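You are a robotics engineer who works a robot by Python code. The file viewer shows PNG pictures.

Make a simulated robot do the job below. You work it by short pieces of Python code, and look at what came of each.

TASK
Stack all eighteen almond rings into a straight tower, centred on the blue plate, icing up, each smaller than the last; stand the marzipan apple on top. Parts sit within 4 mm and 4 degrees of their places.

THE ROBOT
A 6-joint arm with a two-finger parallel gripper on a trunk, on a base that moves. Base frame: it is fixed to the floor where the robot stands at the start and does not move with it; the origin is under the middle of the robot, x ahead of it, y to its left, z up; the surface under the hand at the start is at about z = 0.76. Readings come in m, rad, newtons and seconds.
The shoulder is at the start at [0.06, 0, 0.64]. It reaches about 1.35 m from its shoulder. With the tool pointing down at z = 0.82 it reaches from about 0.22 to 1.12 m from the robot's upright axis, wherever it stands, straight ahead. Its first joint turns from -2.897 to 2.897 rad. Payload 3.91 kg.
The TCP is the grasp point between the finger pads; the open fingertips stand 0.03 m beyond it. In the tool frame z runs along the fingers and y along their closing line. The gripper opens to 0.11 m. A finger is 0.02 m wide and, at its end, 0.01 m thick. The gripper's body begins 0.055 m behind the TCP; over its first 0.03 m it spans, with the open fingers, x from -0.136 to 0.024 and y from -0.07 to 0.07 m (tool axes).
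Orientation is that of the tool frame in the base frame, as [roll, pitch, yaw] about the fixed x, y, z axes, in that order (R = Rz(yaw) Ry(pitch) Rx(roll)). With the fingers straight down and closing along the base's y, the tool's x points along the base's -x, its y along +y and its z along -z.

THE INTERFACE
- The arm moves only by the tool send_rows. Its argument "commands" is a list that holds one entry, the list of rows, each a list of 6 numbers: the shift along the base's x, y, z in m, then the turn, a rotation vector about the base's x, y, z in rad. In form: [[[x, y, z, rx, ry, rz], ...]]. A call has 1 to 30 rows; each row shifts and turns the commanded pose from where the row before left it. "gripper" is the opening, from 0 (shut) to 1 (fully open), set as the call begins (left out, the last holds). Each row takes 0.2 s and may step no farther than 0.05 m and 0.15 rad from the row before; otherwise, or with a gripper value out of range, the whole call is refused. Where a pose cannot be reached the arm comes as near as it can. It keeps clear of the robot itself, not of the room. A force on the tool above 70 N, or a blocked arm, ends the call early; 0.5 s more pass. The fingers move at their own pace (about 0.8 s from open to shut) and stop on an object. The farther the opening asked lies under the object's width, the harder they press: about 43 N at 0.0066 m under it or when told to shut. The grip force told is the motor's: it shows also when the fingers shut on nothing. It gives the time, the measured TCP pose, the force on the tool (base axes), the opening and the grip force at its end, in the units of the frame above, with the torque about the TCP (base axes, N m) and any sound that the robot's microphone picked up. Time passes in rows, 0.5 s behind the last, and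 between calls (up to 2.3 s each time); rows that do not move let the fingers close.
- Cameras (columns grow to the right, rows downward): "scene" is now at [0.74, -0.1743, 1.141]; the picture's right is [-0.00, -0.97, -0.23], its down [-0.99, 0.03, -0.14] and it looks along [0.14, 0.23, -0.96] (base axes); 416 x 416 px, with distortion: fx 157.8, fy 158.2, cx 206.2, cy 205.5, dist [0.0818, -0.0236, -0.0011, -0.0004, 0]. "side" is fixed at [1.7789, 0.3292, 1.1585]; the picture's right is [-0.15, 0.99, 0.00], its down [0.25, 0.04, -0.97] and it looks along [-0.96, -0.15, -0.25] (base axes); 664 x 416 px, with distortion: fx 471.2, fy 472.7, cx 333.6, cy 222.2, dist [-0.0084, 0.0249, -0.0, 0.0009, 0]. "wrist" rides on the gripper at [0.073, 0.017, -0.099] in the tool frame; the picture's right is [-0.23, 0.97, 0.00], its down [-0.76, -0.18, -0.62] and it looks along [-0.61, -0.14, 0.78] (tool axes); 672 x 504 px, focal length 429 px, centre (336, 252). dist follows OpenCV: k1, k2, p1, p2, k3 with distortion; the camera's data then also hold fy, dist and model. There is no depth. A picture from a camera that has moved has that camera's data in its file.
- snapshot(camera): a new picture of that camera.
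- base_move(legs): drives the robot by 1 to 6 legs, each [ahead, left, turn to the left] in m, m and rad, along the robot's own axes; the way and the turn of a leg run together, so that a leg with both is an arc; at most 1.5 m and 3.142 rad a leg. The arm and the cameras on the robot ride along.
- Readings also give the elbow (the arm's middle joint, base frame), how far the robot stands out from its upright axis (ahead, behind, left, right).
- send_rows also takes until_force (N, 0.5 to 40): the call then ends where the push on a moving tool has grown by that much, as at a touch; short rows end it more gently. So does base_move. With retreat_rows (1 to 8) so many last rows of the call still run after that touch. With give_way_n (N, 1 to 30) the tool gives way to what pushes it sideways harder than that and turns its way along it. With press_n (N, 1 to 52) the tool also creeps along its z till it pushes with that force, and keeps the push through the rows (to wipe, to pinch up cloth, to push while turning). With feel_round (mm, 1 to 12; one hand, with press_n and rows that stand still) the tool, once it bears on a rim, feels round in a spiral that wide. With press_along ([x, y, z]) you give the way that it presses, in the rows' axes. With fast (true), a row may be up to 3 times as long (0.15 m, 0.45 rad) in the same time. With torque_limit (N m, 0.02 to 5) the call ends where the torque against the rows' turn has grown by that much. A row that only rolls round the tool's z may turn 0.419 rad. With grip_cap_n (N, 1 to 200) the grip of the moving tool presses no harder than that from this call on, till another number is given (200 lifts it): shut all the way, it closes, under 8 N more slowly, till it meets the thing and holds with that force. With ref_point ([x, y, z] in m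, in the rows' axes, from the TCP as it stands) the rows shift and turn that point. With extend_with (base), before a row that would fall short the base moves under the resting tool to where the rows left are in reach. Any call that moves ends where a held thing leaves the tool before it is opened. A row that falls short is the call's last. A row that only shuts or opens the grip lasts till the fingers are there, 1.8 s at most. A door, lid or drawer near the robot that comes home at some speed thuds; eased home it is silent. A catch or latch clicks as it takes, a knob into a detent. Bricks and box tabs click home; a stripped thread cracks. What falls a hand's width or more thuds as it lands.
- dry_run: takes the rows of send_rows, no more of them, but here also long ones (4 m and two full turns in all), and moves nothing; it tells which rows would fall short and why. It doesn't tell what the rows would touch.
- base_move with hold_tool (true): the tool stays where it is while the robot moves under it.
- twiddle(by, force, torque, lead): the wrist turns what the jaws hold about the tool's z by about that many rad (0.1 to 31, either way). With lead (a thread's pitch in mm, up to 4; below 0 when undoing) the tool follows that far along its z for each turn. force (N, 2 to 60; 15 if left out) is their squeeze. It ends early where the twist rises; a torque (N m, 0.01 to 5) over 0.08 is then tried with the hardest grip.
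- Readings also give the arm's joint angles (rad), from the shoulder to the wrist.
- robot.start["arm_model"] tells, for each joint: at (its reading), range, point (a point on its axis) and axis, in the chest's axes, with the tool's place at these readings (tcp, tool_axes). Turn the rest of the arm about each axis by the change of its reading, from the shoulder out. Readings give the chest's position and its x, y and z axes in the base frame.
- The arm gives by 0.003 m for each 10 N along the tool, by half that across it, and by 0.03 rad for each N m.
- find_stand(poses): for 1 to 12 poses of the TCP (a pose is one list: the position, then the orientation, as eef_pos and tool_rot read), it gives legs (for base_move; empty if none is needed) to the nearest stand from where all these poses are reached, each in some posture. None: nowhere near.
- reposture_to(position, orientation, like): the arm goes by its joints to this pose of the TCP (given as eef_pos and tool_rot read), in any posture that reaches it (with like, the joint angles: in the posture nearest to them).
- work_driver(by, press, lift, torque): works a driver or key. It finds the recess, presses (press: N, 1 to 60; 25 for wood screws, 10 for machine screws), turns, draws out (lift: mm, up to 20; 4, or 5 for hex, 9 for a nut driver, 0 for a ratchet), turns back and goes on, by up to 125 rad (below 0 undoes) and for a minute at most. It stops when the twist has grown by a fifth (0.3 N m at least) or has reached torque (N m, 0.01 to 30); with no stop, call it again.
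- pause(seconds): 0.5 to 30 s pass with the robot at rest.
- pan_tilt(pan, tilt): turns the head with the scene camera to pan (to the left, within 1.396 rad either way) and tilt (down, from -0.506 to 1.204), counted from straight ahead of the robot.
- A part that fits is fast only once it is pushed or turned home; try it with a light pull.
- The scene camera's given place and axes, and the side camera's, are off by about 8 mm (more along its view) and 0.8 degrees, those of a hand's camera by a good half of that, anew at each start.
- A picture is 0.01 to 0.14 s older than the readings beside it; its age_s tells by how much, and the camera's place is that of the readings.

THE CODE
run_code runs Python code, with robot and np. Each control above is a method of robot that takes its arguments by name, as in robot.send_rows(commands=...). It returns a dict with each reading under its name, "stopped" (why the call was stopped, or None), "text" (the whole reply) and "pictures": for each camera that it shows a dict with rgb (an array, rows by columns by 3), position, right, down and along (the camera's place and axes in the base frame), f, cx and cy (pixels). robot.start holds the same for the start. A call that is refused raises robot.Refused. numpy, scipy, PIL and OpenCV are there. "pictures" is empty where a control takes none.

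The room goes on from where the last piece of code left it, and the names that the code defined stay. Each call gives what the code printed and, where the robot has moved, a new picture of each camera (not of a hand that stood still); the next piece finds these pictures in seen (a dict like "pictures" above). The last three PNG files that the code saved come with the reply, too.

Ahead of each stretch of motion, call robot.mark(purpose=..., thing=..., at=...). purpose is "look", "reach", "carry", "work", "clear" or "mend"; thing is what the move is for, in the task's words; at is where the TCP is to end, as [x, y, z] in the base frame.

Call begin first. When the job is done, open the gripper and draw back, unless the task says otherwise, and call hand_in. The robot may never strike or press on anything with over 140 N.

Request:
begin()

```text
The code runs in /workdir/runs/start0.
time: 0.0
eef_pos: [0.6166, -0.1972, 1.1047]
tool_rot: [-3.141, 0.002, 3.141]
force: [-0.6, -0.2, 0.0]
wrist_torque: [0.0, -0.02, -0.01]
gripper_width: 0.1099
finger_force: 0.1
joint angles: [0.34, -0.007, 0.0, 1.518, 0.002, 1.627, -0.339]
elbow: [0.0985, -0.0114, 1.2327]
robot x, y, heading: [0.0001, -0.0001, 0.001]
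stands out: [0.754, 0.305, 0.305, 0.305]
chest position: [0.0605, -0.0002, 0.6378]
chest axes: [[1.0, 0.0, -0.0029], [0.0, 1.0, 0.0007], [0.0029, -0.0007, 1.0]]
head pan, tilt: [0.23, -0.14]
at 0 s; pictures: scene, wrist, side
```

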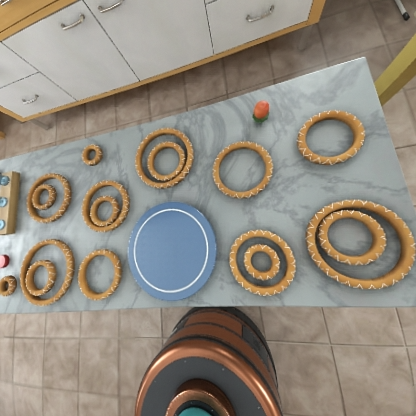

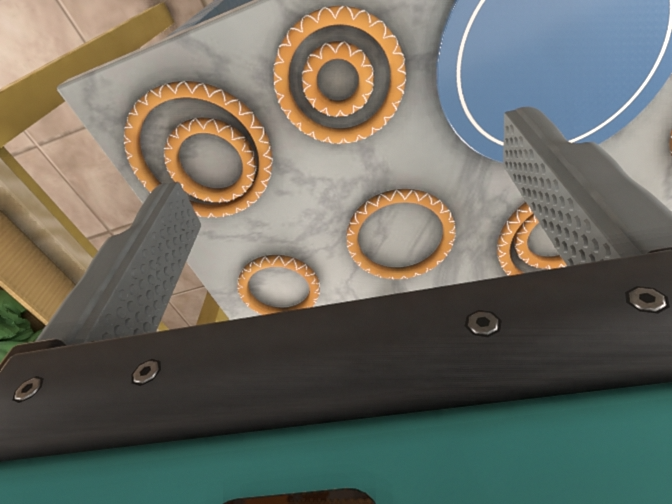

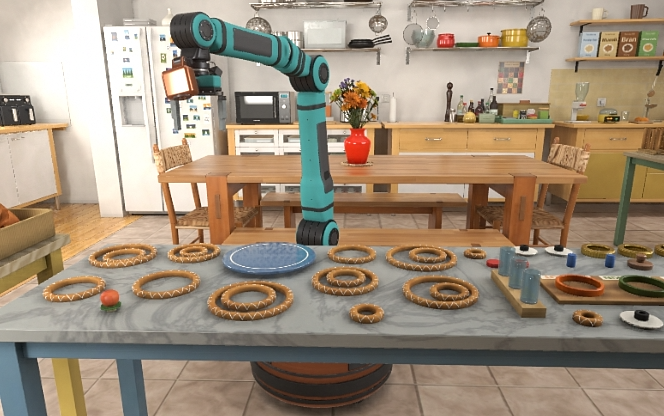

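```python
import cv2, os
from PIL import Image
print(robot.start.keys())
for k,v in robot.start.items():
    if k not in ('pictures','text'): print(k, v)
for c,p in robot.start['pictures'].items():
    print(c, {k:(v if k!='rgb' else v.shape) for k,v in p.items()})
def save(img,name,s=1,box=None):
    im=np.asarray(img)
    if box is not None:
        im=im[box[1]:box[3],box[0]:box[2]]
    if s!=1: im=cv2.resize(im,None,fx=s,fy=s,interpolation=cv2.INTER_CUBIC)
    Image.fromarray(im).save(name)
P0=robot.start['pictures']
save(P0['scene']['rgb'],'scene0.png',3)
save(P0['side']['rgb'],'side0.png',2.4,(0,200,664,416))
save(P0['wrist']['rgb'],'wrist0.png',2)
print(os.getcwd())
```

```text
dict_keys(['stopped', 'text', 'time', 'eef_pos', 'tool_rot', 'force', 'wrist_torque', 'gripper_width', 'finger_force', 'joint angles', 'elbow', 'robot x, y, heading', 'stands out', 'chest position', 'chest axes', 'head pan, tilt', 'pictures', 'arm_model'])
stopped None
time 0.0
eef_pos [0.6166, -0.1972, 1.1047]
tool_rot [-3.141, 0.002, 3.141]
force [-0.6, -0.2, 0.0]
wrist_torque [0.0, -0.02, -0.01]
gripper_width 0.1099
finger_force 0.1
joint angles [0.34, -0.007, 0.0, 1.518, 0.002, 1.627, -0.339]
elbow [0.0985, -0.0114, 1.2327]
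robot x, y, heading [0.0001, -0.0001, 0.001]
stands out [0.754, 0.305, 0.305, 0.305]
chest position [0.0605, -0.0002, 0.6378]
chest axes [[1.0, 0.0, -0.0029], [0.0, 1.0, 0.0007], [0.0029, -0.0007, 1.0]]
head pan, tilt [0.23, -0.14]
arm_model {'at': [0.33999, -0.00663, 0.0, 1.51809, 0.00105, 1.6263, -0.33947], 'range': [[-2.86234, 2.86234], [-1.46608, 2.05949], [0.0, 0.0], [0.03491, 2.56563], [-2.86234, 2.86234], [-2.00713, 2.00713], [-3.00197, 3.00197]], 'point': [[-0.0014, 0.0003, -0.1493], [-0.0018, 0.0004, 0.0007], [-0.0035, 0.001, 0.1785], [0.0363, -0.0133, 0.5939], [0.1983, -0.0706, 0.651], [0.5484, -0.1945, 0.6742], [0.5489, -0.1946, 0.6042]], 'axis': [[0.0029, -0.0007, -1.0], [0.3335, 0.9427, 0.0003], [0.0, 0.0, 0.0], [0.3335, 0.9427, 0.0003], [0.9409, -0.3329, 0.0623], [0.3335, 0.9428, 0.0013], [0.007, -0.0011, -1.0]], 'slides': [False, False, False, False, False, False, False], 'tcp': [0.5499, -0.1947, 0.4692], 'tool_axes': [[-1.0, 0.0006, -0.007], [0.0006, 1.0, -0.0011], [0.007, -0.0011, -1.0]]}
scene {'position': array([ 0.74  , -0.1743,  1.141 ]), 'right': array([-3.000e-04, -9.735e-01, -2.285e-01]), 'down': array([-0.99  ,  0.0325, -0.1373]), 'along': array([ 0.1411,  0.2262, -0.9638]), 'f': 157.8, 'cx': 206.2, 'cy': 205.5, 'fy': 158.2, 'dist': array([ 0.0818, -0.0236, -0.0011, -0.0004,  0.    ]), 'model': 'radial', 'age_s': 0.035, 'rgb': (416, 416, 3)}
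wrist {'position': array([ 0.5426, -0.1799,  1.2032]), 'right': array([ 2.270e-01,  9.739e-01, -2.000e-04]), 'down': array([ 0.7621, -0.1775,  0.6226]), 'along': array([ 0.6063, -0.1415, -0.7826]), 'f': 428.8, 'cx': 336.0, 'cy': 252.0, 'age_s': 0.033, 'rgb': (504, 672, 3)}
side {'position': array([1.7789, 0.3292, 1.1585]), 'right': array([-0.1501,  0.9887,  0.    ]), 'down': array([ 0.2487,  0.0378, -0.9678]), 'along': array([-0.9569, -0.1453, -0.2516]), 'f': 471.2, 'cx': 333.6, 'cy': 222.2, 'fy': 472.7, 'dist': array([-0.0084,  0.0249, -0.    ,  0.0009,  0.    ]), 'model': 'radial', 'age_s': 0.037, 'rgb': (416, 664, 3)}
/workdir/runs/start0
at 0 s; pictures: scene0.png, side0.png, wrist0.png
```

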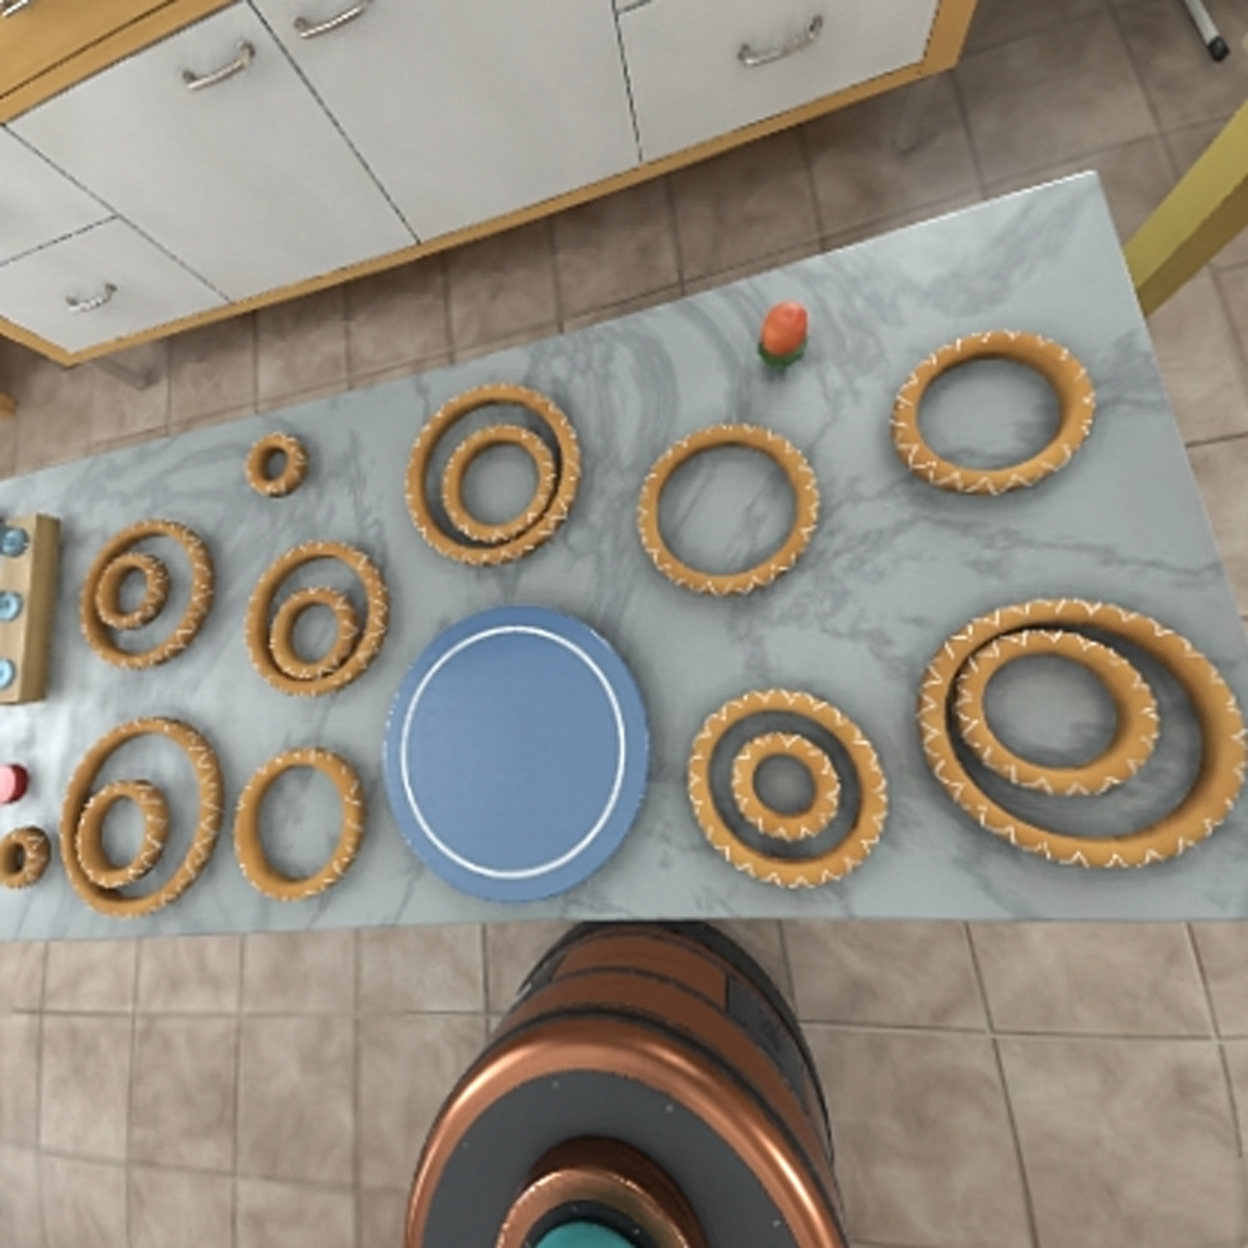

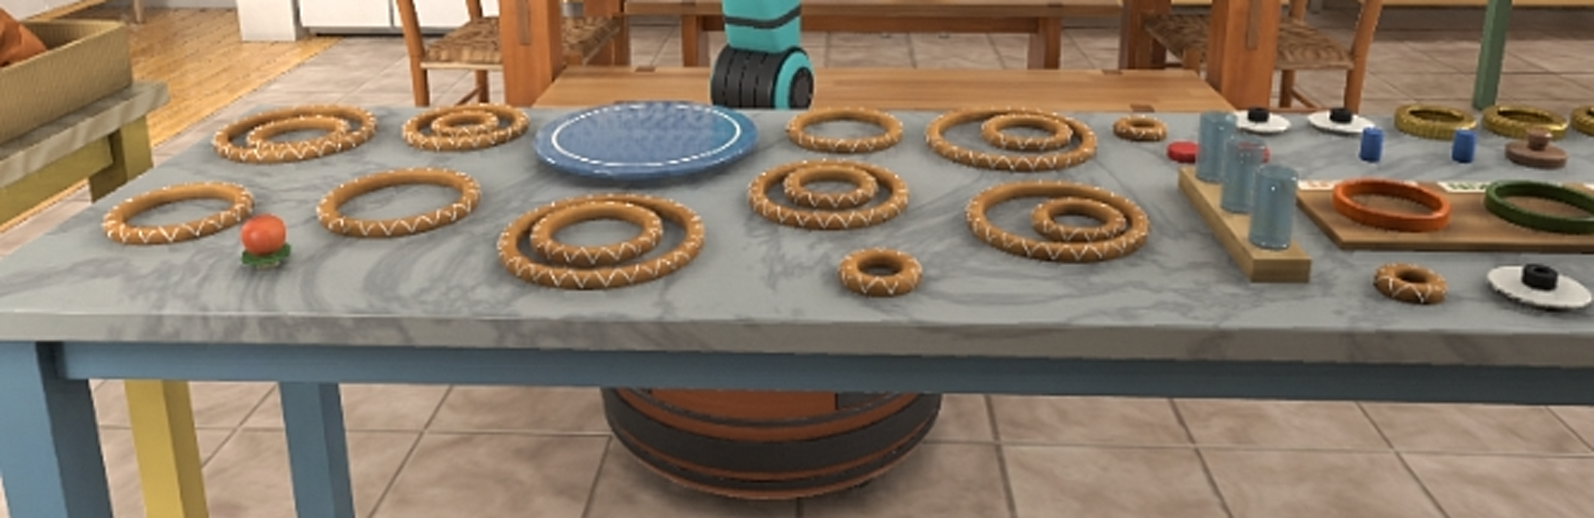

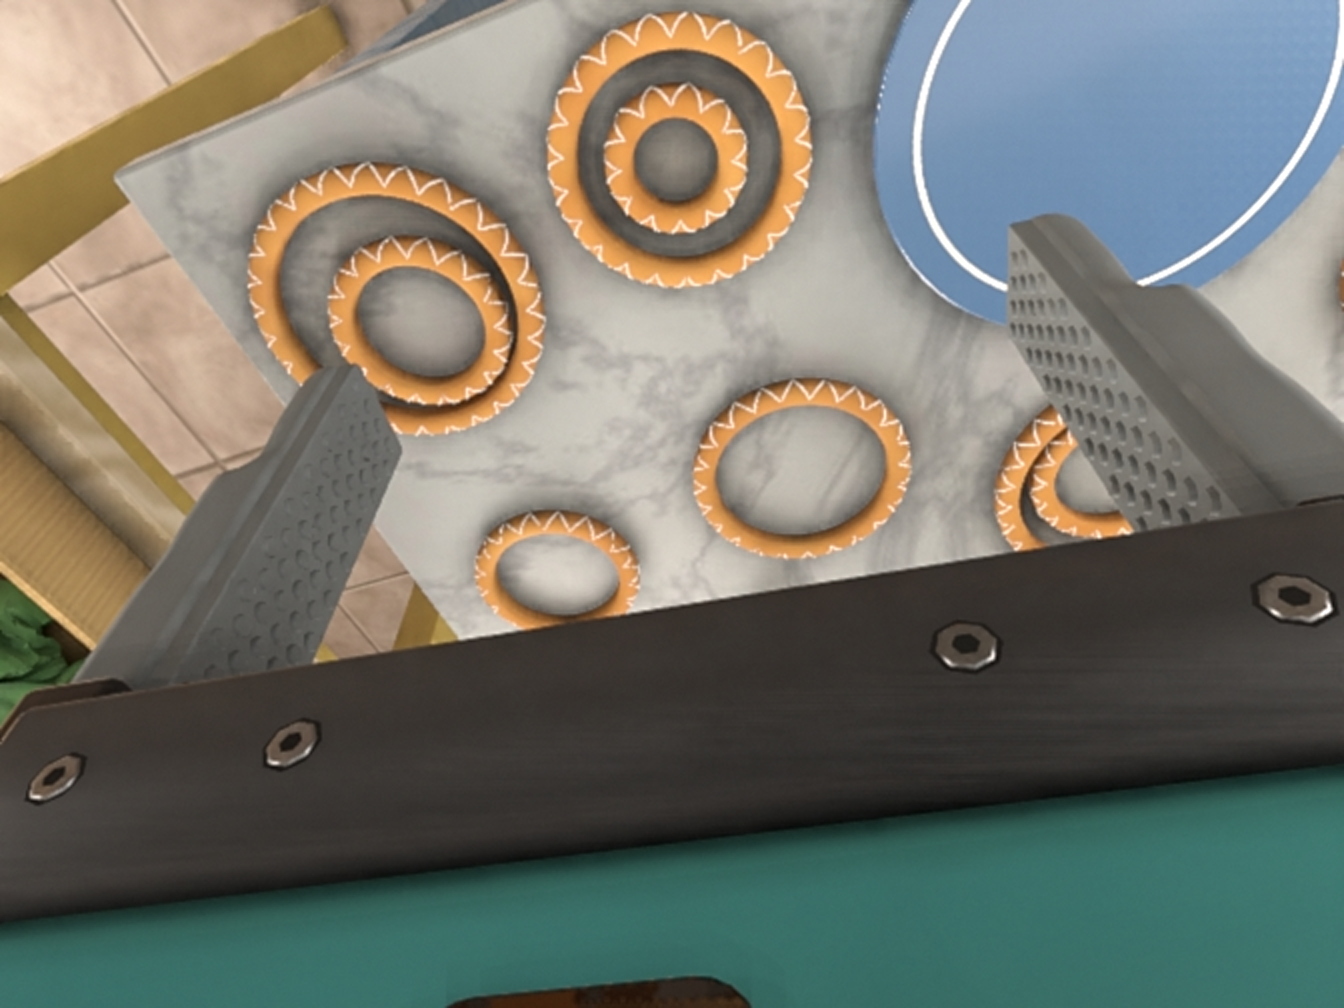

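```python
save(P0['side']['rgb'],'a.png',6,(130,0,290,150))
save(P0['side']['rgb'],'b.png',5,(420,220,664,350))
save(P0['side']['rgb'],'c.png',5,(20,220,330,350))
print(robot.start['text'])
print([m for m in dir(robot) if not m.startswith('_')])
```

```text
time: 0.0
eef_pos: [0.6166, -0.1972, 1.1047]
tool_rot: [-3.141, 0.002, 3.141]
force: [-0.6, -0.2, 0.0]
wrist_torque: [0.0, -0.02, -0.01]
gripper_width: 0.1099
finger_force: 0.1
joint angles: [0.34, -0.007, 0.0, 1.518, 0.002, 1.627, -0.339]
elbow: [0.0985, -0.0114, 1.2327]
robot x, y, heading: [0.0001, -0.0001, 0.001]
stands out: [0.754, 0.305, 0.305, 0.305]
chest position: [0.0605, -0.0002, 0.6378]
chest axes: [[1.0, 0.0, -0.0029], [0.0, 1.0, 0.0007], [0.0029, -0.0007, 1.0]]
head pan, tilt: [0.23, -0.14]
['Refused', 'start']
at 0 s; pictures: a.png, b.png, c.png
```

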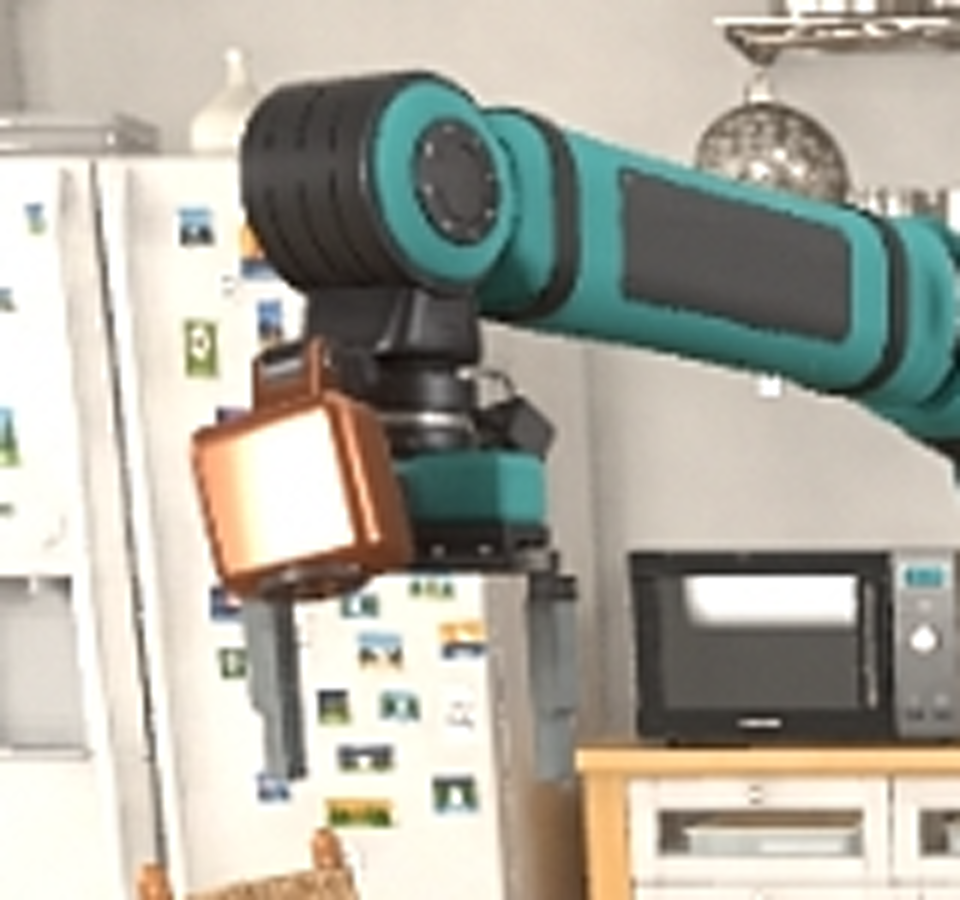

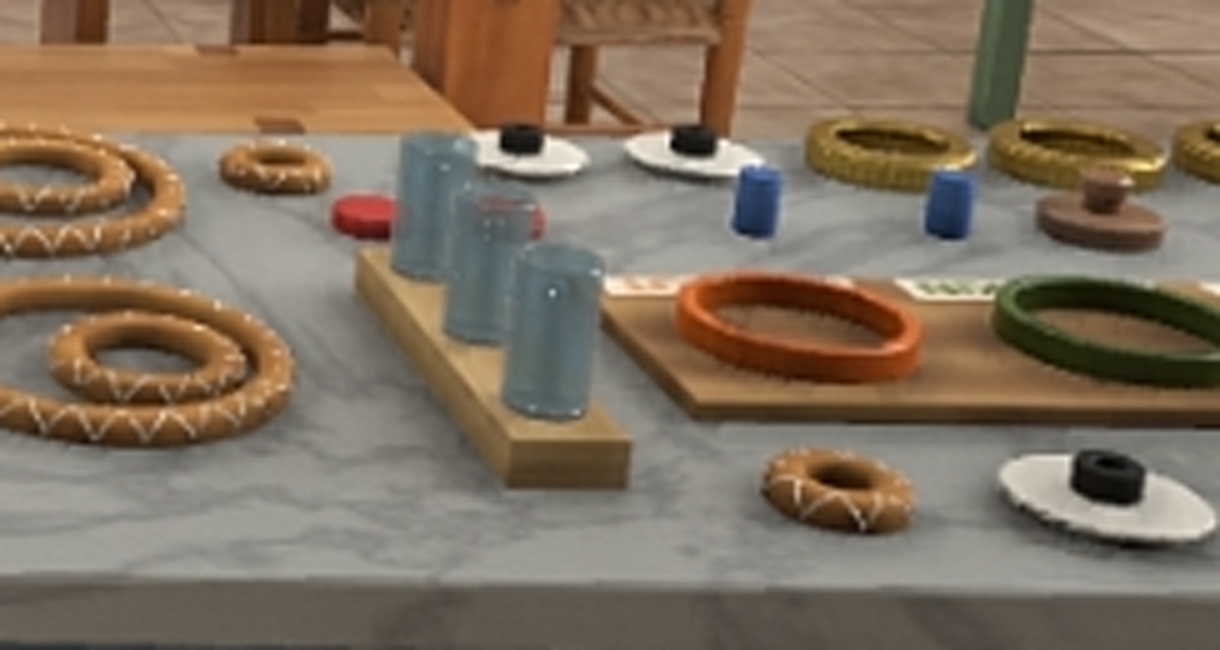

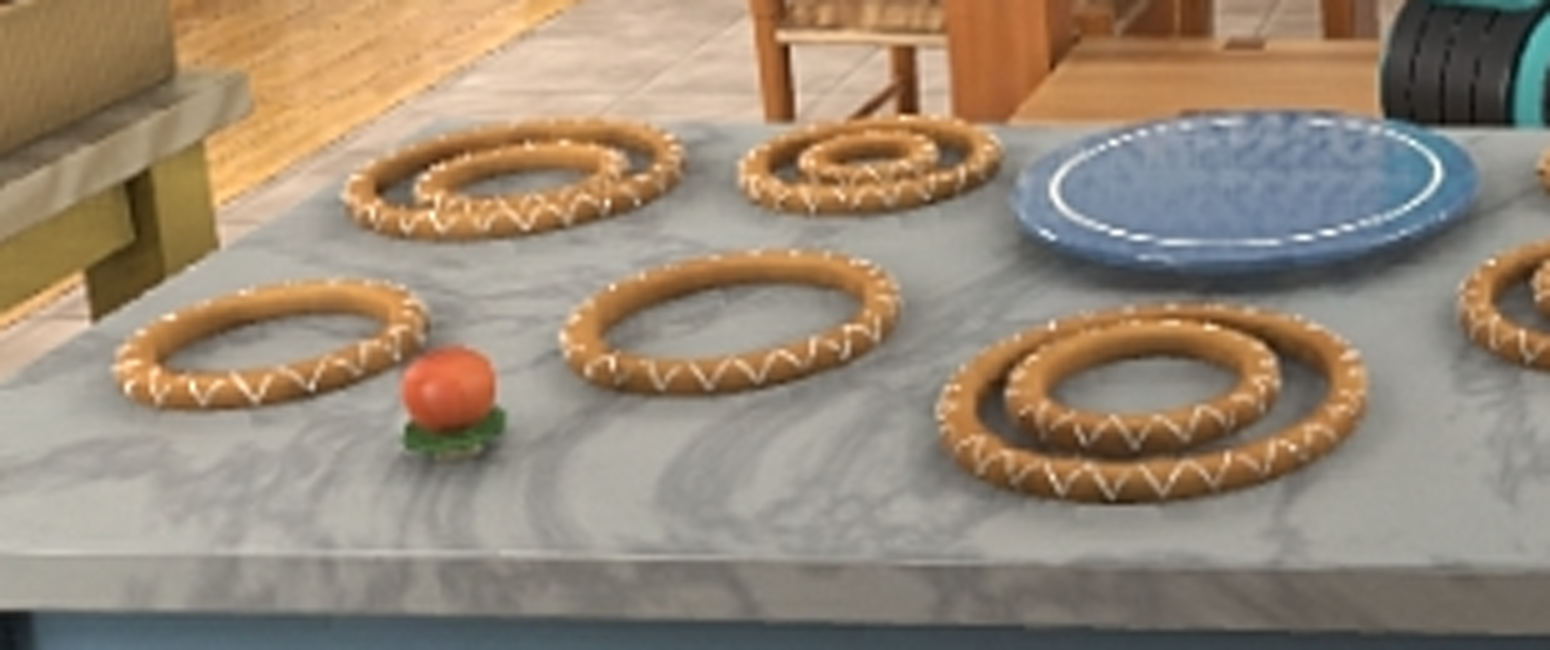

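```python
from scipy.spatial.transform import Rotation as Rot
from scipy.optimize import least_squares
from scipy import ndimage as ndi
def camR(p):
    M=np.array([p['right'],p['down'],p['along']],float).T
    u,s,vt=np.linalg.svd(M); return u@vt
class Cam:
    def __init__(s,p,R=None,t=None):
        s.R=camR(p) if R is None else R; s.t=np.array(p['position'],float) if t is None else t
        s.fx=p['f']; s.fy=p.get('fy',p['f']); s.cx=p['cx']; s.cy=p['cy']
        s.d=np.array(p.get('dist',np.zeros(5)),float); s.rgb=p['rgb']; s.p=p
    def proj(s,X):
        X=np.asarray(X,float); c=(X-s.t)@s.R
        z=np.maximum(c[...,2],1e-4); x=c[...,0]/z; y=c[...,1]/z
        k1,k2,p1,p2,k3=s.d; r2=x*x+y*y; r2c=np.minimum(r2,3.5)
        f=1+k1*r2c+k2*r2c**2+k3*r2c**3
        xd=x*f+2*p1*x*y+p2*(r2+2*x*x); yd=y*f+p1*(r2+2*y*y)+2*p2*x*y
        return np.stack([s.fx*xd+s.cx,s.fy*yd+s.cy],-1)
    def ray(s,uv):
        uv=np.asarray(uv,float); xd=(uv[...,0]-s.cx)/s.fx; yd=(uv[...,1]-s.cy)/s.fy
        x,y=xd.copy(),yd.copy(); k1,k2,p1,p2,k3=s.d
        for i in range(30):
            r2=x*x+y*y; f=1+k1*r2+k2*r2**2+k3*r2**3
            x=(xd-2*p1*x*y-p2*(r2+2*x*x))/f; y=(yd-p1*(r2+2*y*y)-2*p2*x*y)/f
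        d=np.stack([x,y,np.ones_like(x)],-1)@s.R.T
        return d/np.linalg.norm(d,axis=-1,keepdims=True)
    def hit(s,uv,z):
        d=s.ray(uv); k=(z-s.t[2])/d[...,2]; return s.t+d*k[...,None]
def topdown(cam,z,x0,x1,y0,y1,res=0.001,grid=0.05):
    xs=np.arange(x1,x0,-res); ys=np.arange(y1,y0,-res)
    X,Y=np.meshgrid(xs,ys,indexing='ij'); uv=cam.proj(np.stack([X,Y,np.full_like(X,z)],-1)).astype(np.float32)
    im=cv2.remap(cam.rgb,uv[...,0],uv[...,1],cv2.INTER_CUBIC).copy()
    if grid:
        for x in np.arange(np.ceil(x0/grid)*grid,x1,grid):
            r=int(round((x1-x)/res)); 
            cv2.line(im,(0,r),(8,r),(255,255,0),1); cv2.putText(im,'%.2f'%x,(10,r+4),0,0.4,(255,255,0),1)
            for y in np.arange(np.ceil(y0/grid)*grid,y1,grid):
                c=int(round((y1-y)/res)); cv2.circle(im,(c,r),1,(255,0,0),-1)
        for y in np.arange(np.ceil(y0/grid)*grid,y1,grid):
            c=int(round((y1-y)/res)); cv2.putText(im,'%.2f'%y,(c-15,12),0,0.35,(255,255,0),1)
    return im
C0={k:Cam(v) for k,v in P0.items()}
for k in C0: save(topdown(C0[k],0.769,0.4,1.15,-0.6,0.85),'td_%s.png'%k)
```

```text
at 0 s; pictures: td_scene.png, td_wrist.png, td_side.png
```

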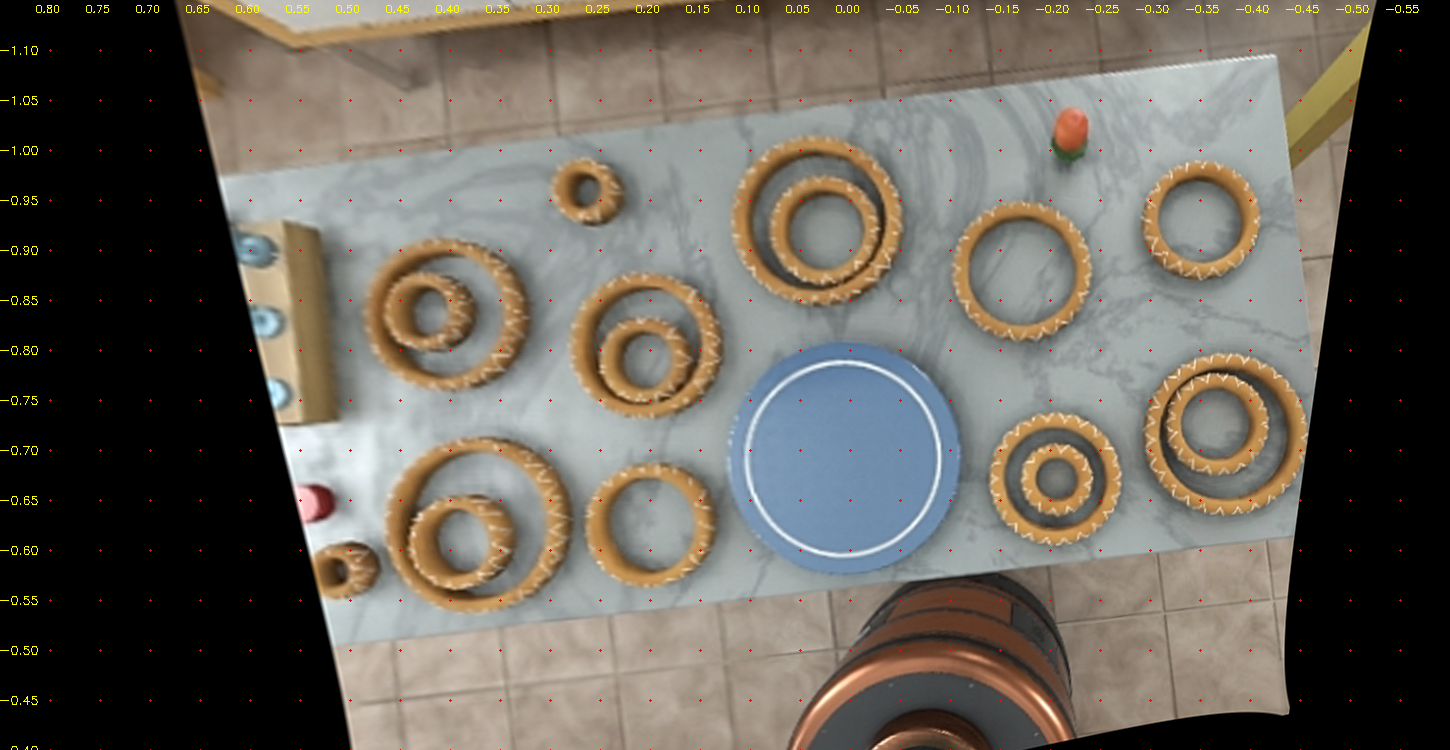

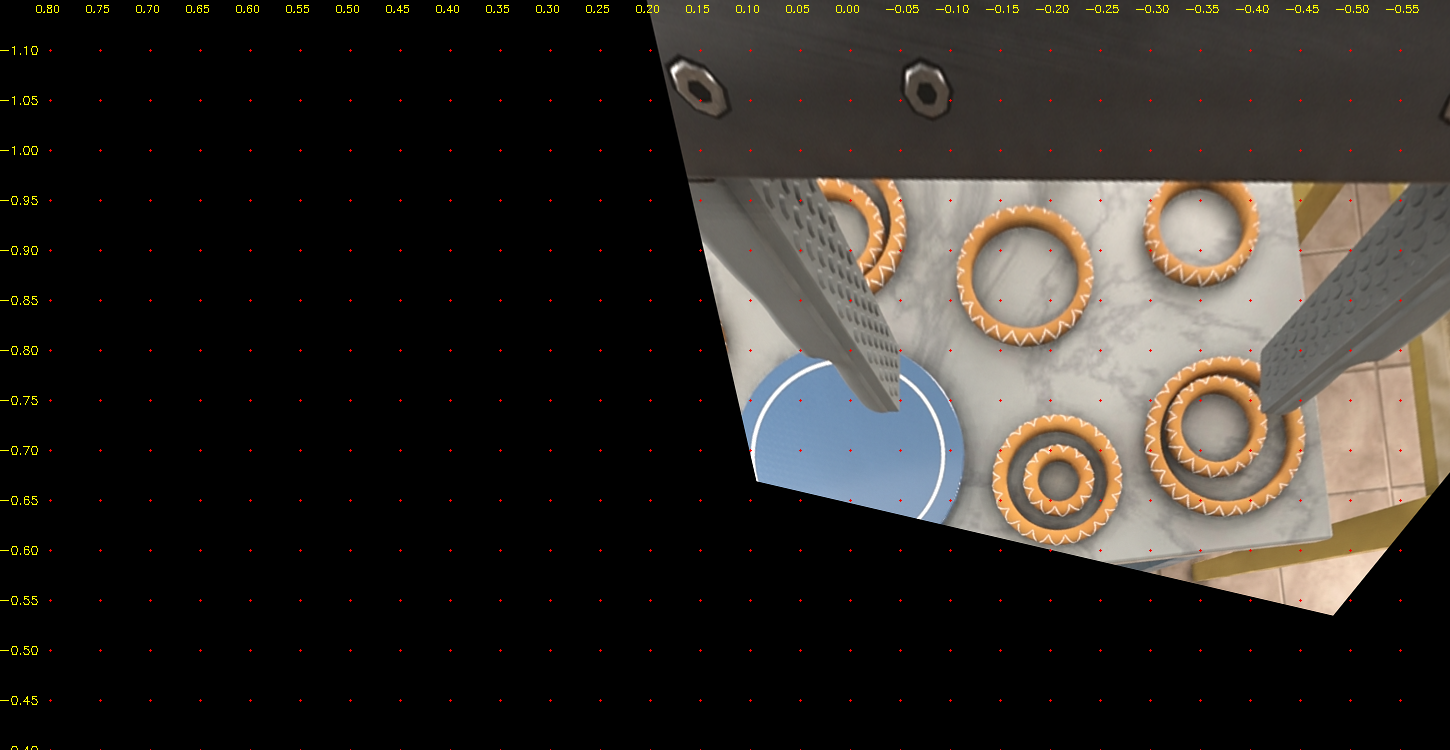

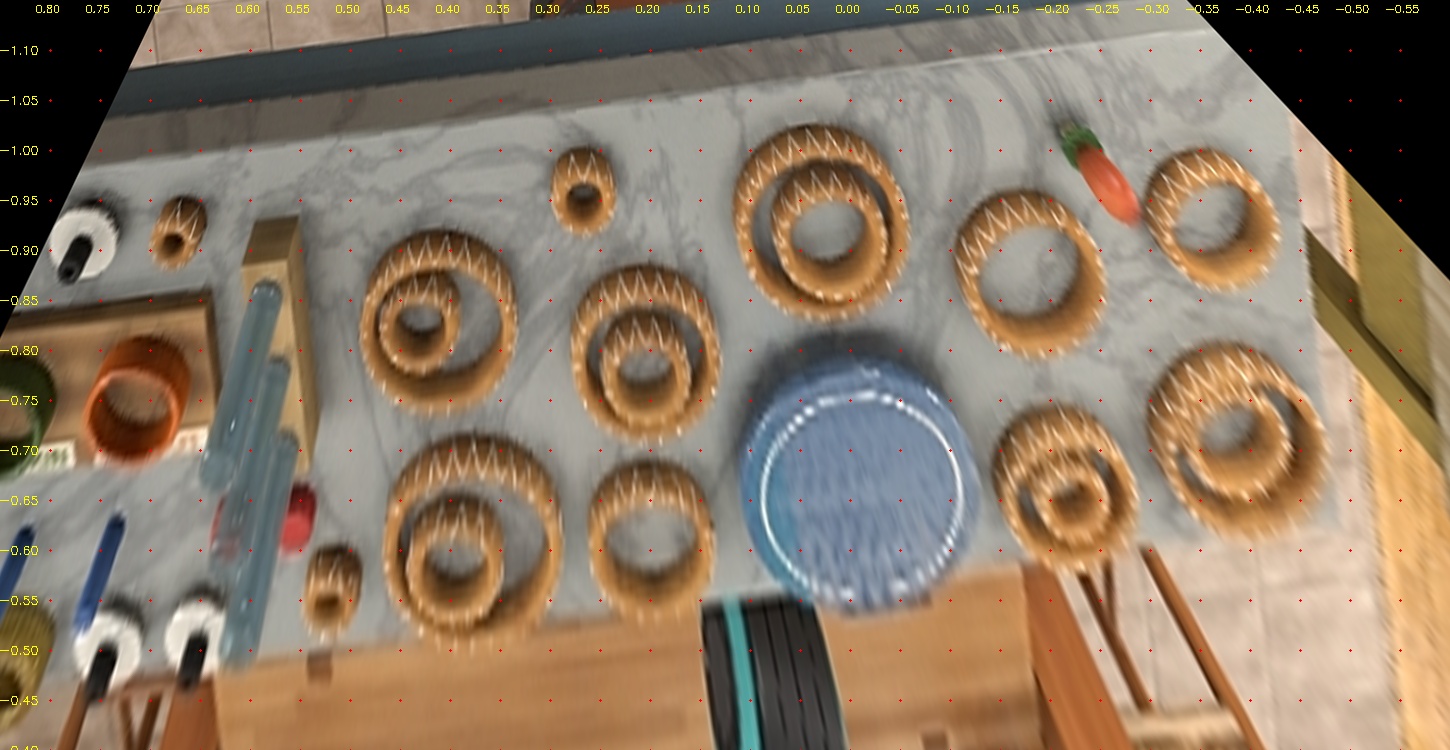

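```python
lib = r'''
import numpy as np, cv2
from scipy import ndimage as ndi
from scipy.spatial.transform import Rotation as Rot
def chroma(rgb):
    f=rgb.astype(np.float32); return (f[...,0]-f[...,2])
def nchroma(rgb):
    f=rgb.astype(np.float32); return (f[...,0]-f[...,2])/(f[...,0]+f[...,2]+20)
def basis(n):
    n=np.asarray(n,float); n=n/np.linalg.norm(n); e1=np.array([1.,0,0])-n[0]*n; e1/=np.linalg.norm(e1); return e1,np.cross(n,e1),n
def sil(C,c,n,R,a,b,th,sg):
    """silhouette points of a torus (elliptic section a,b) seen from C; sg=+1 outer, -1 inner"""
    e1,e2,n=basis(n); er=np.cos(th)[:,None]*e1+np.sin(th)[:,None]*e2
    P=c+R*er; d=C-P; u=(d*er).sum(1)/a; w=(d@n)/b
    L=np.hypot(u,w); al=np.arctan2(w,u); ph=al-sg*np.arccos(np.clip(1/L,-1,1))
    X=P+(a*np.cos(ph))[:,None]*er+(b*np.sin(ph))[:,None]*n
    N=(np.cos(ph)/a)[:,None]*er+(np.sin(ph)/b)[:,None]*n; N/=np.linalg.norm(N,axis=1,keepdims=True)
    return X,N
def tor_clear(C,X,c,n,R,a,b,t0=-0.12,t1=0.12,ns=97):
    """min normalised distance (1=surface) of rays C->X to a torus, sampled near its plane"""
    e1,e2,n=basis(n); d=X-C; d/=np.linalg.norm(d,axis=1,keepdims=True)
    dn=d@n; dn=np.where(np.abs(dn)<1e-3,1e-3,dn); h0=(C-c)@n
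    hs=np.linspace(-1.3*b,1.3*b,21); t=(hs[None,:]-h0)/dn[:,None]
    Q=C+t[...,None]*d[:,None,:]-c; rr=np.hypot(Q@e1,Q@e2)
    D=np.sqrt(((rr-R)/a)**2+(hs[None,:]/b)**2); D=np.where(t>0,D,99)
    i=D.argmin(1); k=np.arange(len(X)); return D[k,i], t[k,i]
def samp(img,uv):
    return ndi.map_coordinates(img,[uv[...,1],uv[...,0]],order=1,mode='nearest')
def inimg(uv,shape,m=3):
    return (uv[...,0]>m)&(uv[...,0]<shape[1]-1-m)&(uv[...,1]>m)&(uv[...,1]<shape[0]-1-m)
'''
exec(lib)
names=list('ABCDEFGHIJKLMNOPQR')
init=[(0.627,0.372,.178),(0.930,0.033,.168),(0.717,-0.376,.162),(0.836,0.402,.154),(0.805,0.203,.146),(0.880,-0.172,.139),(0.672,-0.205,.131),(0.626,0.198,.124),(0.931,-0.351,.116),(0.921,0.025,.108),(0.727,-0.367,.101),(0.608,0.388,.094),(0.790,0.204,.086),(0.838,0.421,.078),(0.671,-0.206,.071),(0.958,0.262,.064),(0.580,0.508,.056),(0.92,0.67,.049)]
im=cv2.resize(P0['wrist']['rgb'][0:150,265:415],None,fx=7,fy=7,interpolation=cv2.INTER_CUBIC)
ch=cv2.resize(np.clip(chroma(P0['wrist']['rgb'])[0:150,265:415]*1.5+20,0,255).astype(np.uint8),None,fx=7,fy=7,interpolation=cv2.INTER_NEAREST)
save(np.hstack([im,np.dstack([ch]*3)]),'a.png')
r=P0['wrist']['rgb']
print(r[75,270:345].tolist())
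```

```text
[[124, 121, 116], [122, 117, 112], [121, 108, 98], [145, 116, 95], [207, 163, 127], [255, 208, 166], [255, 225, 181], [248, 195, 148], [229, 171, 116], [228, 164, 99], [235, 168, 95], [237, 168, 91], [237, 168, 90], [234, 165, 88], [231, 163, 87], [226, 159, 85], [217, 153, 86], [185, 129, 75], [137, 98, 63], [93, 72, 55], [80, 71, 64], [79, 74, 70], [83, 78, 74], [88, 83, 79], [89, 83, 79], [92, 86, 81], [91, 86, 81], [87, 83, 79], [81, 78, 73], [84, 82, 76], [88, 82, 73], [102, 85, 70], [143, 109, 77], [183, 130, 81], [207, 143, 80], [221, 150, 80], [229, 156, 82], [233, 159, 83], [236, 162, 85], [239, 163, 86], [241, 166, 88], [241, 165, 88], [240, 165, 87], [239, 163, 86], [238, 162, 88], [231, 160, 93], [202, 144, 93], [131, 95, 66], [100, 85, 71], [97, 91, 84], [100, 96, 89], [107, 102, 95], [113, 107, 99], [117, 112, 102], [121, 114, 105], [124, 118, 108], [126, 120, 111], [129, 123, 113], [132, 126, 116], [133, 127, 117], [135, 128, 118], [138, 131, 121], [140, 133, 122], [139, 132, 122], [140, 133, 123], [145, 138, 127], [147, 140, 129], [144, 135, 125], [143, 134, 123], [145, 135, 125], [143, 135, 124], [138, 131, 121], [135, 128, 118], [136, 129, 119], [136, 130, 119]]
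at 0 s; pictures: none, as the robot has not moved
```

View /workdir/runs/start0/a.png

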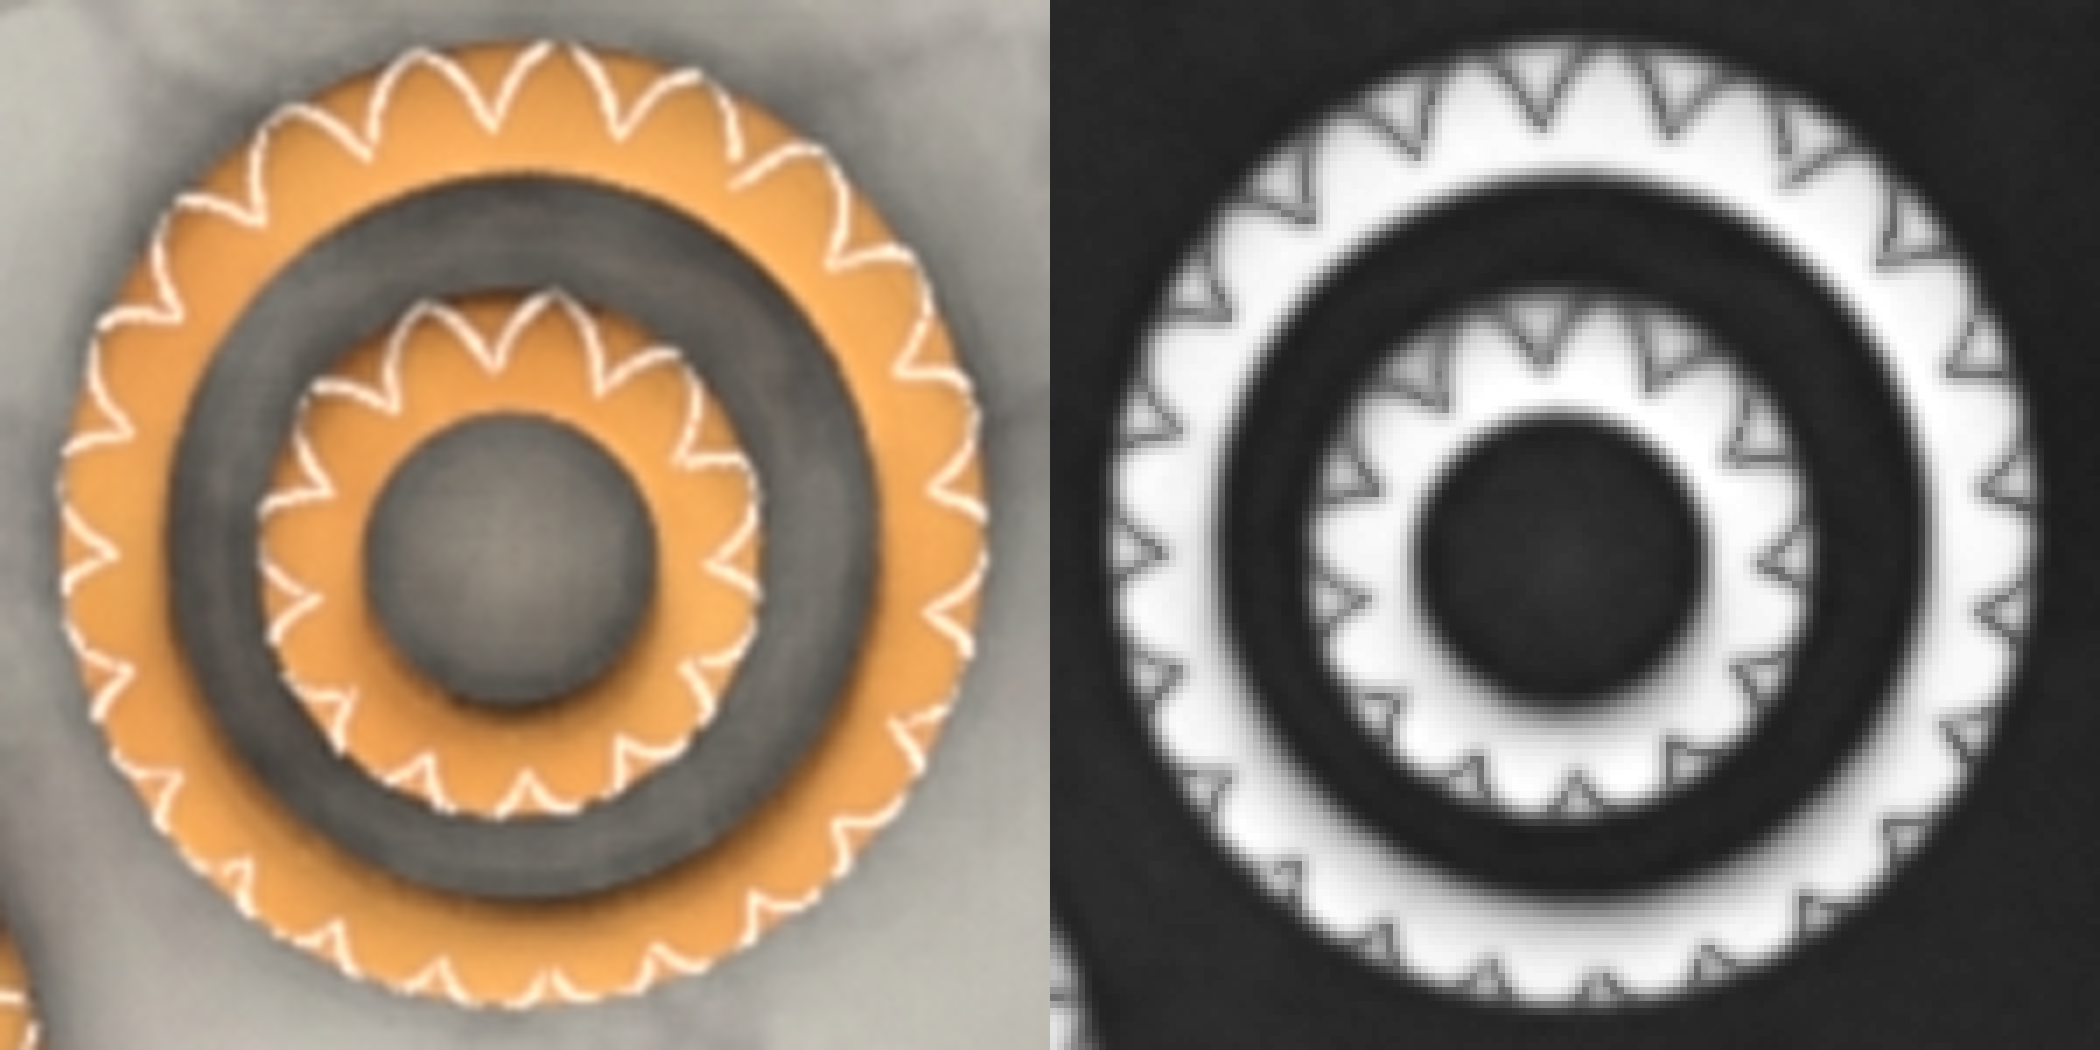

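```python
lib2 = r'''
WCAM_T=None
def toolT(r):
    return Rot.from_euler('xyz',r['tool_rot']).as_matrix(), np.array(r['eef_pos'],float)
class View:
    def __init__(s,name,p,key,rd=None,tag=''):
        s.name=name; s.p=p; s.key=key; s.cam0=Cam(p); s.rd=rd; s.tag=tag
        s.nc=nchroma(p['rgb']); s.B=p['rgb'][...,2].astype(np.float32); s.Rr=p['rgb'][...,0].astype(np.float32)
        s.mask=np.ones(s.nc.shape,np.float32); s.off=np.zeros(6); s.obs=[]
    def cam(s,cal=None,off=None):
        k=CAL[s.key] if cal is None else cal; off=s.off if off is None else off
        R=s.cam0.R@Rot.from_rotvec(k[3:6]).as_matrix(); t=s.cam0.t+s.cam0.R@k[:3]
        if s.name!='side' and s.rd is not None:
            Q=Rot.from_rotvec(off[3:]).as_matrix(); p0=np.array(s.rd['eef_pos']); t=p0+off[:3]+Q@(t-p0); R=Q@R
        return Cam(s.p,R,t)
def find_edges(v,cam,X,N,w,thr=None):
    uv=cam.proj(X); uv2=cam.proj(X+N*1e-4); n=uv2-uv; n/=np.linalg.norm(n,axis=1,keepdims=True)+1e-12
    # true image normal from curve tangent
    t=np.roll(uv,-1,0)-np.roll(uv,1,0); n2=np.stack([t[:,1],-t[:,0]],1); n2/=np.linalg.norm(n2,axis=1,keepdims=True)+1e-12
    n=n2*np.sign((n2*n).sum(1))[:,None]
    ss=np.arange(-w-3,w+3.01,0.25); pts=uv[:,None,:]+ss[None,:,None]*n[:,None,:]
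    pr=samp(v.nc,pts); pb=samp(v.B,pts); prr=samp(v.Rr,pts); mk=samp(v.mask,pts)
    ok=inimg(pts[:,0],v.nc.shape,1)&inimg(pts[:,-1],v.nc.shape,1)&(mk.min(1)>0.99)&(((X-cam.t)@cam.R)[:,2]>0.02)
    out=np.full(len(X),np.nan); T=THR[v.name]
    for i in np.nonzero(ok)[0]:
        p=pr[i]; idx=np.nonzero((p[:-1]>=T)&(p[1:]<T))[0]; idx=idx[(idx>=12)&(idx<len(ss)-12)]
        if len(idx)==0: continue
        j=idx[np.argmin(np.abs(ss[idx]))]
        hi=p[j-10:j-4].mean(); lo=p[j+7:j+12].mean()
        if hi<T+0.07 or lo>T-0.08: continue
        if (pb[i,j-6:j+7]).max()>max(pb[i,j+10:j+12].max(),pb[i,j-12:j-8].min())+14: continue   # icing at the edge
        if p[j+1:j+12].max()>T: continue
        h=(hi+max(lo,-0.02))/2 if lo>-0.05 else None
        if h is None:   # blue ground: use a plain mixing level
            cc=prr[i]-pb[i]; h=(cc[j-10:j-5].mean()+cc[j+8:j+12].mean())/2; p=cc
        k=np.nonzero((p[j-6:j+8]>=h)&(p[j-5:j+9]<h))[0]
        if len(k)==0: continue
        k=k[0]+j-6; out[i]=ss[k]+0.25*(p[k]-h)/(p[k]-p[k+1])
    return uv+out[:,None]*n,n,np.isfinite(out)
THR={'wrist':0.24,'scene':0.19,'side':0.2}
'''
exec(lib2)
CAL={'wrist':np.zeros(6),'scene0':np.zeros(6),'side':np.zeros(6)}
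G={'a':0.008,'b':0.008,'zt':0.76}
RG={n:np.array([x,y,d/2-0.008]) for n,(x,y,d) in zip(names,init)}
rd0={k:robot.start[k] for k in ('eef_pos','tool_rot','gripper_width')}
V0=[View('wrist',P0['wrist'],'wrist',rd0),View('scene',P0['scene'],'scene0',rd0),View('side',P0['side'],'side',rd0)]
# mask of fingers and body in the wrist start picture
m=np.ones((504,672),np.uint8)
for poly in ([(0,345),(672,240),(672,504),(0,504)],[(30,350),(100,235),(160,178),(183,178),(205,225),(150,335)],[(498,108),(535,102),(572,138),(600,138),(672,215),(672,260),(565,272),(498,170)]):
    cv2.fillPoly(m,[np.array(poly,np.int32)],0)
V0[0].mask=m.astype(np.float32)
for v in V0: v.rings=list(names)
UP=np.array([0,0,1.])
def ringc(n,RG=RG,G=G): return np.array([RG[n][0],RG[n][1],G['zt']+G['b']])
def collect(v,w,nth=120):
    cam=v.cam(); v.obs=[]; th=np.linspace(0,2*np.pi,nth,endpoint=False)
    for n in v.rings:
        c=ringc(n)
        dist=np.linalg.norm(c-cam.t); npx=2*np.pi*RG[n][2]/dist*cam.fx
        th=np.linspace(0,2*np.pi,int(np.clip(npx/2,30,160)),endpoint=False)
        for sg in (1,-1):
            X,N=sil(cam.t,c,UP,RG[n][2],G['a'],G['b'],th,sg)
            ok=np.ones(len(X),bool)
            mg=2.5*dist/cam.fx
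            D,_=tor_clear(cam.t,X+N*mg,c,UP,RG[n][2],G['a'],G['b']); ok&=D>1+0.6*mg/G['a']
            for o in v.rings:
                if o!=n and np.linalg.norm(RG[o][:2]-RG[n][:2])<RG[o][2]+RG[n][2]+0.08:
                    D,_=tor_clear(cam.t,X,ringc(o),UP,RG[o][2],G['a'],G['b']); ok&=D>1+1.3*mg/G['a']
            e,nn,f=find_edges(v,cam,X,N,w); ok&=f
            if ok.sum()>=3: v.obs.append((n,sg,th[ok],e[ok],nn[ok]))
def overlay(v,s=2,box=None):
    cam=v.cam(); im=cv2.resize(v.p['rgb'],None,fx=s,fy=s,interpolation=cv2.INTER_CUBIC); th=np.linspace(0,2*np.pi,200)
    for n in v.rings:
        for sg in (1,-1):
            X,N=sil(cam.t,ringc(n),UP,RG[n][2],G['a'],G['b'],th,sg)
            if (((X-cam.t)@cam.R)[:,2]<0.03).any(): continue
            uv=(cam.proj(X)+0.5)*s-0.5
            cv2.polylines(im,[np.clip(uv*16,-1e6,1e6).astype(np.int32)],False,(0,255,0),1,cv2.LINE_AA,4)
    for o in v.obs:
        for e in o[3]: cv2.circle(im,tuple(np.round((e+0.5)*s-0.5).astype(int)),1,(255,0,0),-1)
    if box: im=im[box[1]*s:box[3]*s,box[0]*s:box[2]*s]
    return im
SIGC={'wrist':(0.003,0.005),'scene0':(0.005,0.009),'scene1':(0.005,0.009),'side':(0.006,0.009)}
def bundle(views,extra=None,ztp=(0.76,0.005),verbose=True,sv=(0.0003,0.0012)):
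    keys=list(CAL); hv=[v for v in views if v.name!='side']
    rds=[]; 
    for v in hv:
        if not any(v.rd is r for r in rds): rds.append(v.rd)
    ri={id(v):[i for i,r in enumerate(rds) if r is v.rd][0] for v in hv}
    offs=np.zeros((len(rds),6))
    for v in hv: offs[ri[id(v)]]=v.off
    gk=list(G); x0=np.concatenate([np.concatenate([CAL[k] for k in keys]),[G[k] for k in gk],np.concatenate([RG[n] for n in names]),offs.ravel()])
    RG0={n:RG[n].copy() for n in names}
    def unpack(x):
        i=0; cal={}
        for k in keys: cal[k]=x[i:i+6]; i+=6
        g=dict(zip(gk,x[i:i+len(gk)])); i+=len(gk); rg={}
        for n in names: rg[n]=x[i:i+3]; i+=3
        return cal,g,rg,x[i:].reshape(-1,6)
    def fun(x,split=False):
        cal,g,rg,of=unpack(x); R=[]; per=[]
        for v in views:
            cam=v.cam(cal[v.key],of[ri[id(v)]] if v.name!='side' else np.zeros(6)); rr=[]
            for n,sg,th,e,nn in v.obs:
                X,_=sil(cam.t,ringc(n,rg,g),UP,rg[n][2],g['a'],g['b'],th,sg)
                rr.append(((cam.proj(X)-e)*nn).sum(1)+g.get('bias_'+v.name,0))
            rr=np.concatenate(rr) if rr else np.zeros(0); per.append(rr)
            r=rr/0.5; R.append(np.sign(r)*np.sqrt(np.log1p(r*r))*0.6)
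        if split: return per
        for k in keys: R+= [cal[k][:3]/SIGC[k][0],cal[k][3:]/SIGC[k][1]]
        R+=[(of[:,:3]/sv[0]).ravel(),(of[:,3:]/sv[1]).ravel(),[(g['zt']-ztp[0])/ztp[1]]]
        R+=[[g[k]/0.3] for k in gk if k.startswith('bias')]
        R+=[(rg[n]-RG0[n])/0.05 for n in names]
        if extra: R.append(extra(cal,g,lambda v:v.cam(cal[v.key],of[ri[id(v)]] if v.name!='side' else np.zeros(6))))
        return np.concatenate(R)
    s=least_squares(fun,x0,x_scale=1e-3,max_nfev=12,diff_step=None)
    cal,g,rg,of=unpack(s.x)
    for k in keys: CAL[k]=cal[k].copy()
    G.update(g); RG.update({n:rg[n].copy() for n in names})
    for v in hv: v.off=of[ri[id(v)]].copy()
    if verbose:
        for v,rr in zip(views,fun(s.x,True)): print(v.name,v.tag,len(rr),'mad %.2f'%(np.median(np.abs(rr))*1.48) if len(rr) else '')
        sd=np.sqrt(np.diag(np.linalg.inv(s.jac.T@s.jac))); sc,sgg,_,_=unpack(sd)
        for k in keys: print(k,np.round(CAL[k]*1000,1),'+-',np.round(sc[k]*1000,1))
        print({k:(round(G[k],4),round(sgg[k],4)) for k in G})
    return s
import time; t=time.time()
for w in (5,3,2):
    for v in V0: collect(v,w)
    bundle(V0,verbose=(w==2))
print(time.time()-t)
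for n in names: print(n,np.round(RG[n]*1000,1),'D %.1f'%((RG[n][2]+G['a'])*2000))
save(overlay(V0[0]),'o1.png'); save(overlay(V0[1],4,(0,90,416,320)),'o2.png'); save(overlay(V0[2],3,(20,230,640,340)),'o3.png')
```

```text
wrist  926 mad 0.23
scene  1120 mad 0.24
side  1007 mad 0.33
wrist [ 1.3  1.5 -2.6 -8.5 -1.8 -1.9] +- [2.5 2.4 2.4 2.3 2.6 2.8]
scene0 [ 3.9 -2.7 -0.1  6.5 -2.9  0.8] +- [2.4 2.4 2.2 2.1 1.7 3.1]
side [ 0.6  4.4  4.3 -5.5 -0.6  4.1] +- [4.3 2.6 5.4 1.  3.3 0.9]
{'a': (np.float64(0.0079), np.float64(0.0001)), 'b': (np.float64(0.0074), np.float64(0.0001)), 'zt': (np.float64(0.7559), np.float64(0.0028))}
55.22423076629639
A [631.2 375.3  80.1] D 176.0
B [938.   32.8  76.4] D 168.5
C [ 720.7 -379.6   72.7] D 161.1
D [843.6 409.5  69.1] D 153.9
E [811.8 206.3  65. ] D 145.8
F [ 885.6 -174.9   62. ] D 139.7
G [ 676.6 -207.8   58.1] D 132.0
H [630.3 200.9  54.3] D 124.4
I [ 937.  -355.8   50.8] D 117.3
J [927.5  24.2  46.8] D 109.4
K [ 731.2 -370.5   43.2] D 102.1
L [612.9 392.7  39.5] D 94.7
M [796.9 206.8  35.5] D 86.6
N [845.6 427.8  31.7] D 79.1
O [ 676.  -209.5   28.3] D 72.3
P [969.1 266.9  24.3] D 64.2
Q [584.2 513.7  19.5] D 54.7
R [931.7 665.5  16.3] D 48.4
at 0 s; pictures: o1.png, o2.png, o3.png
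```

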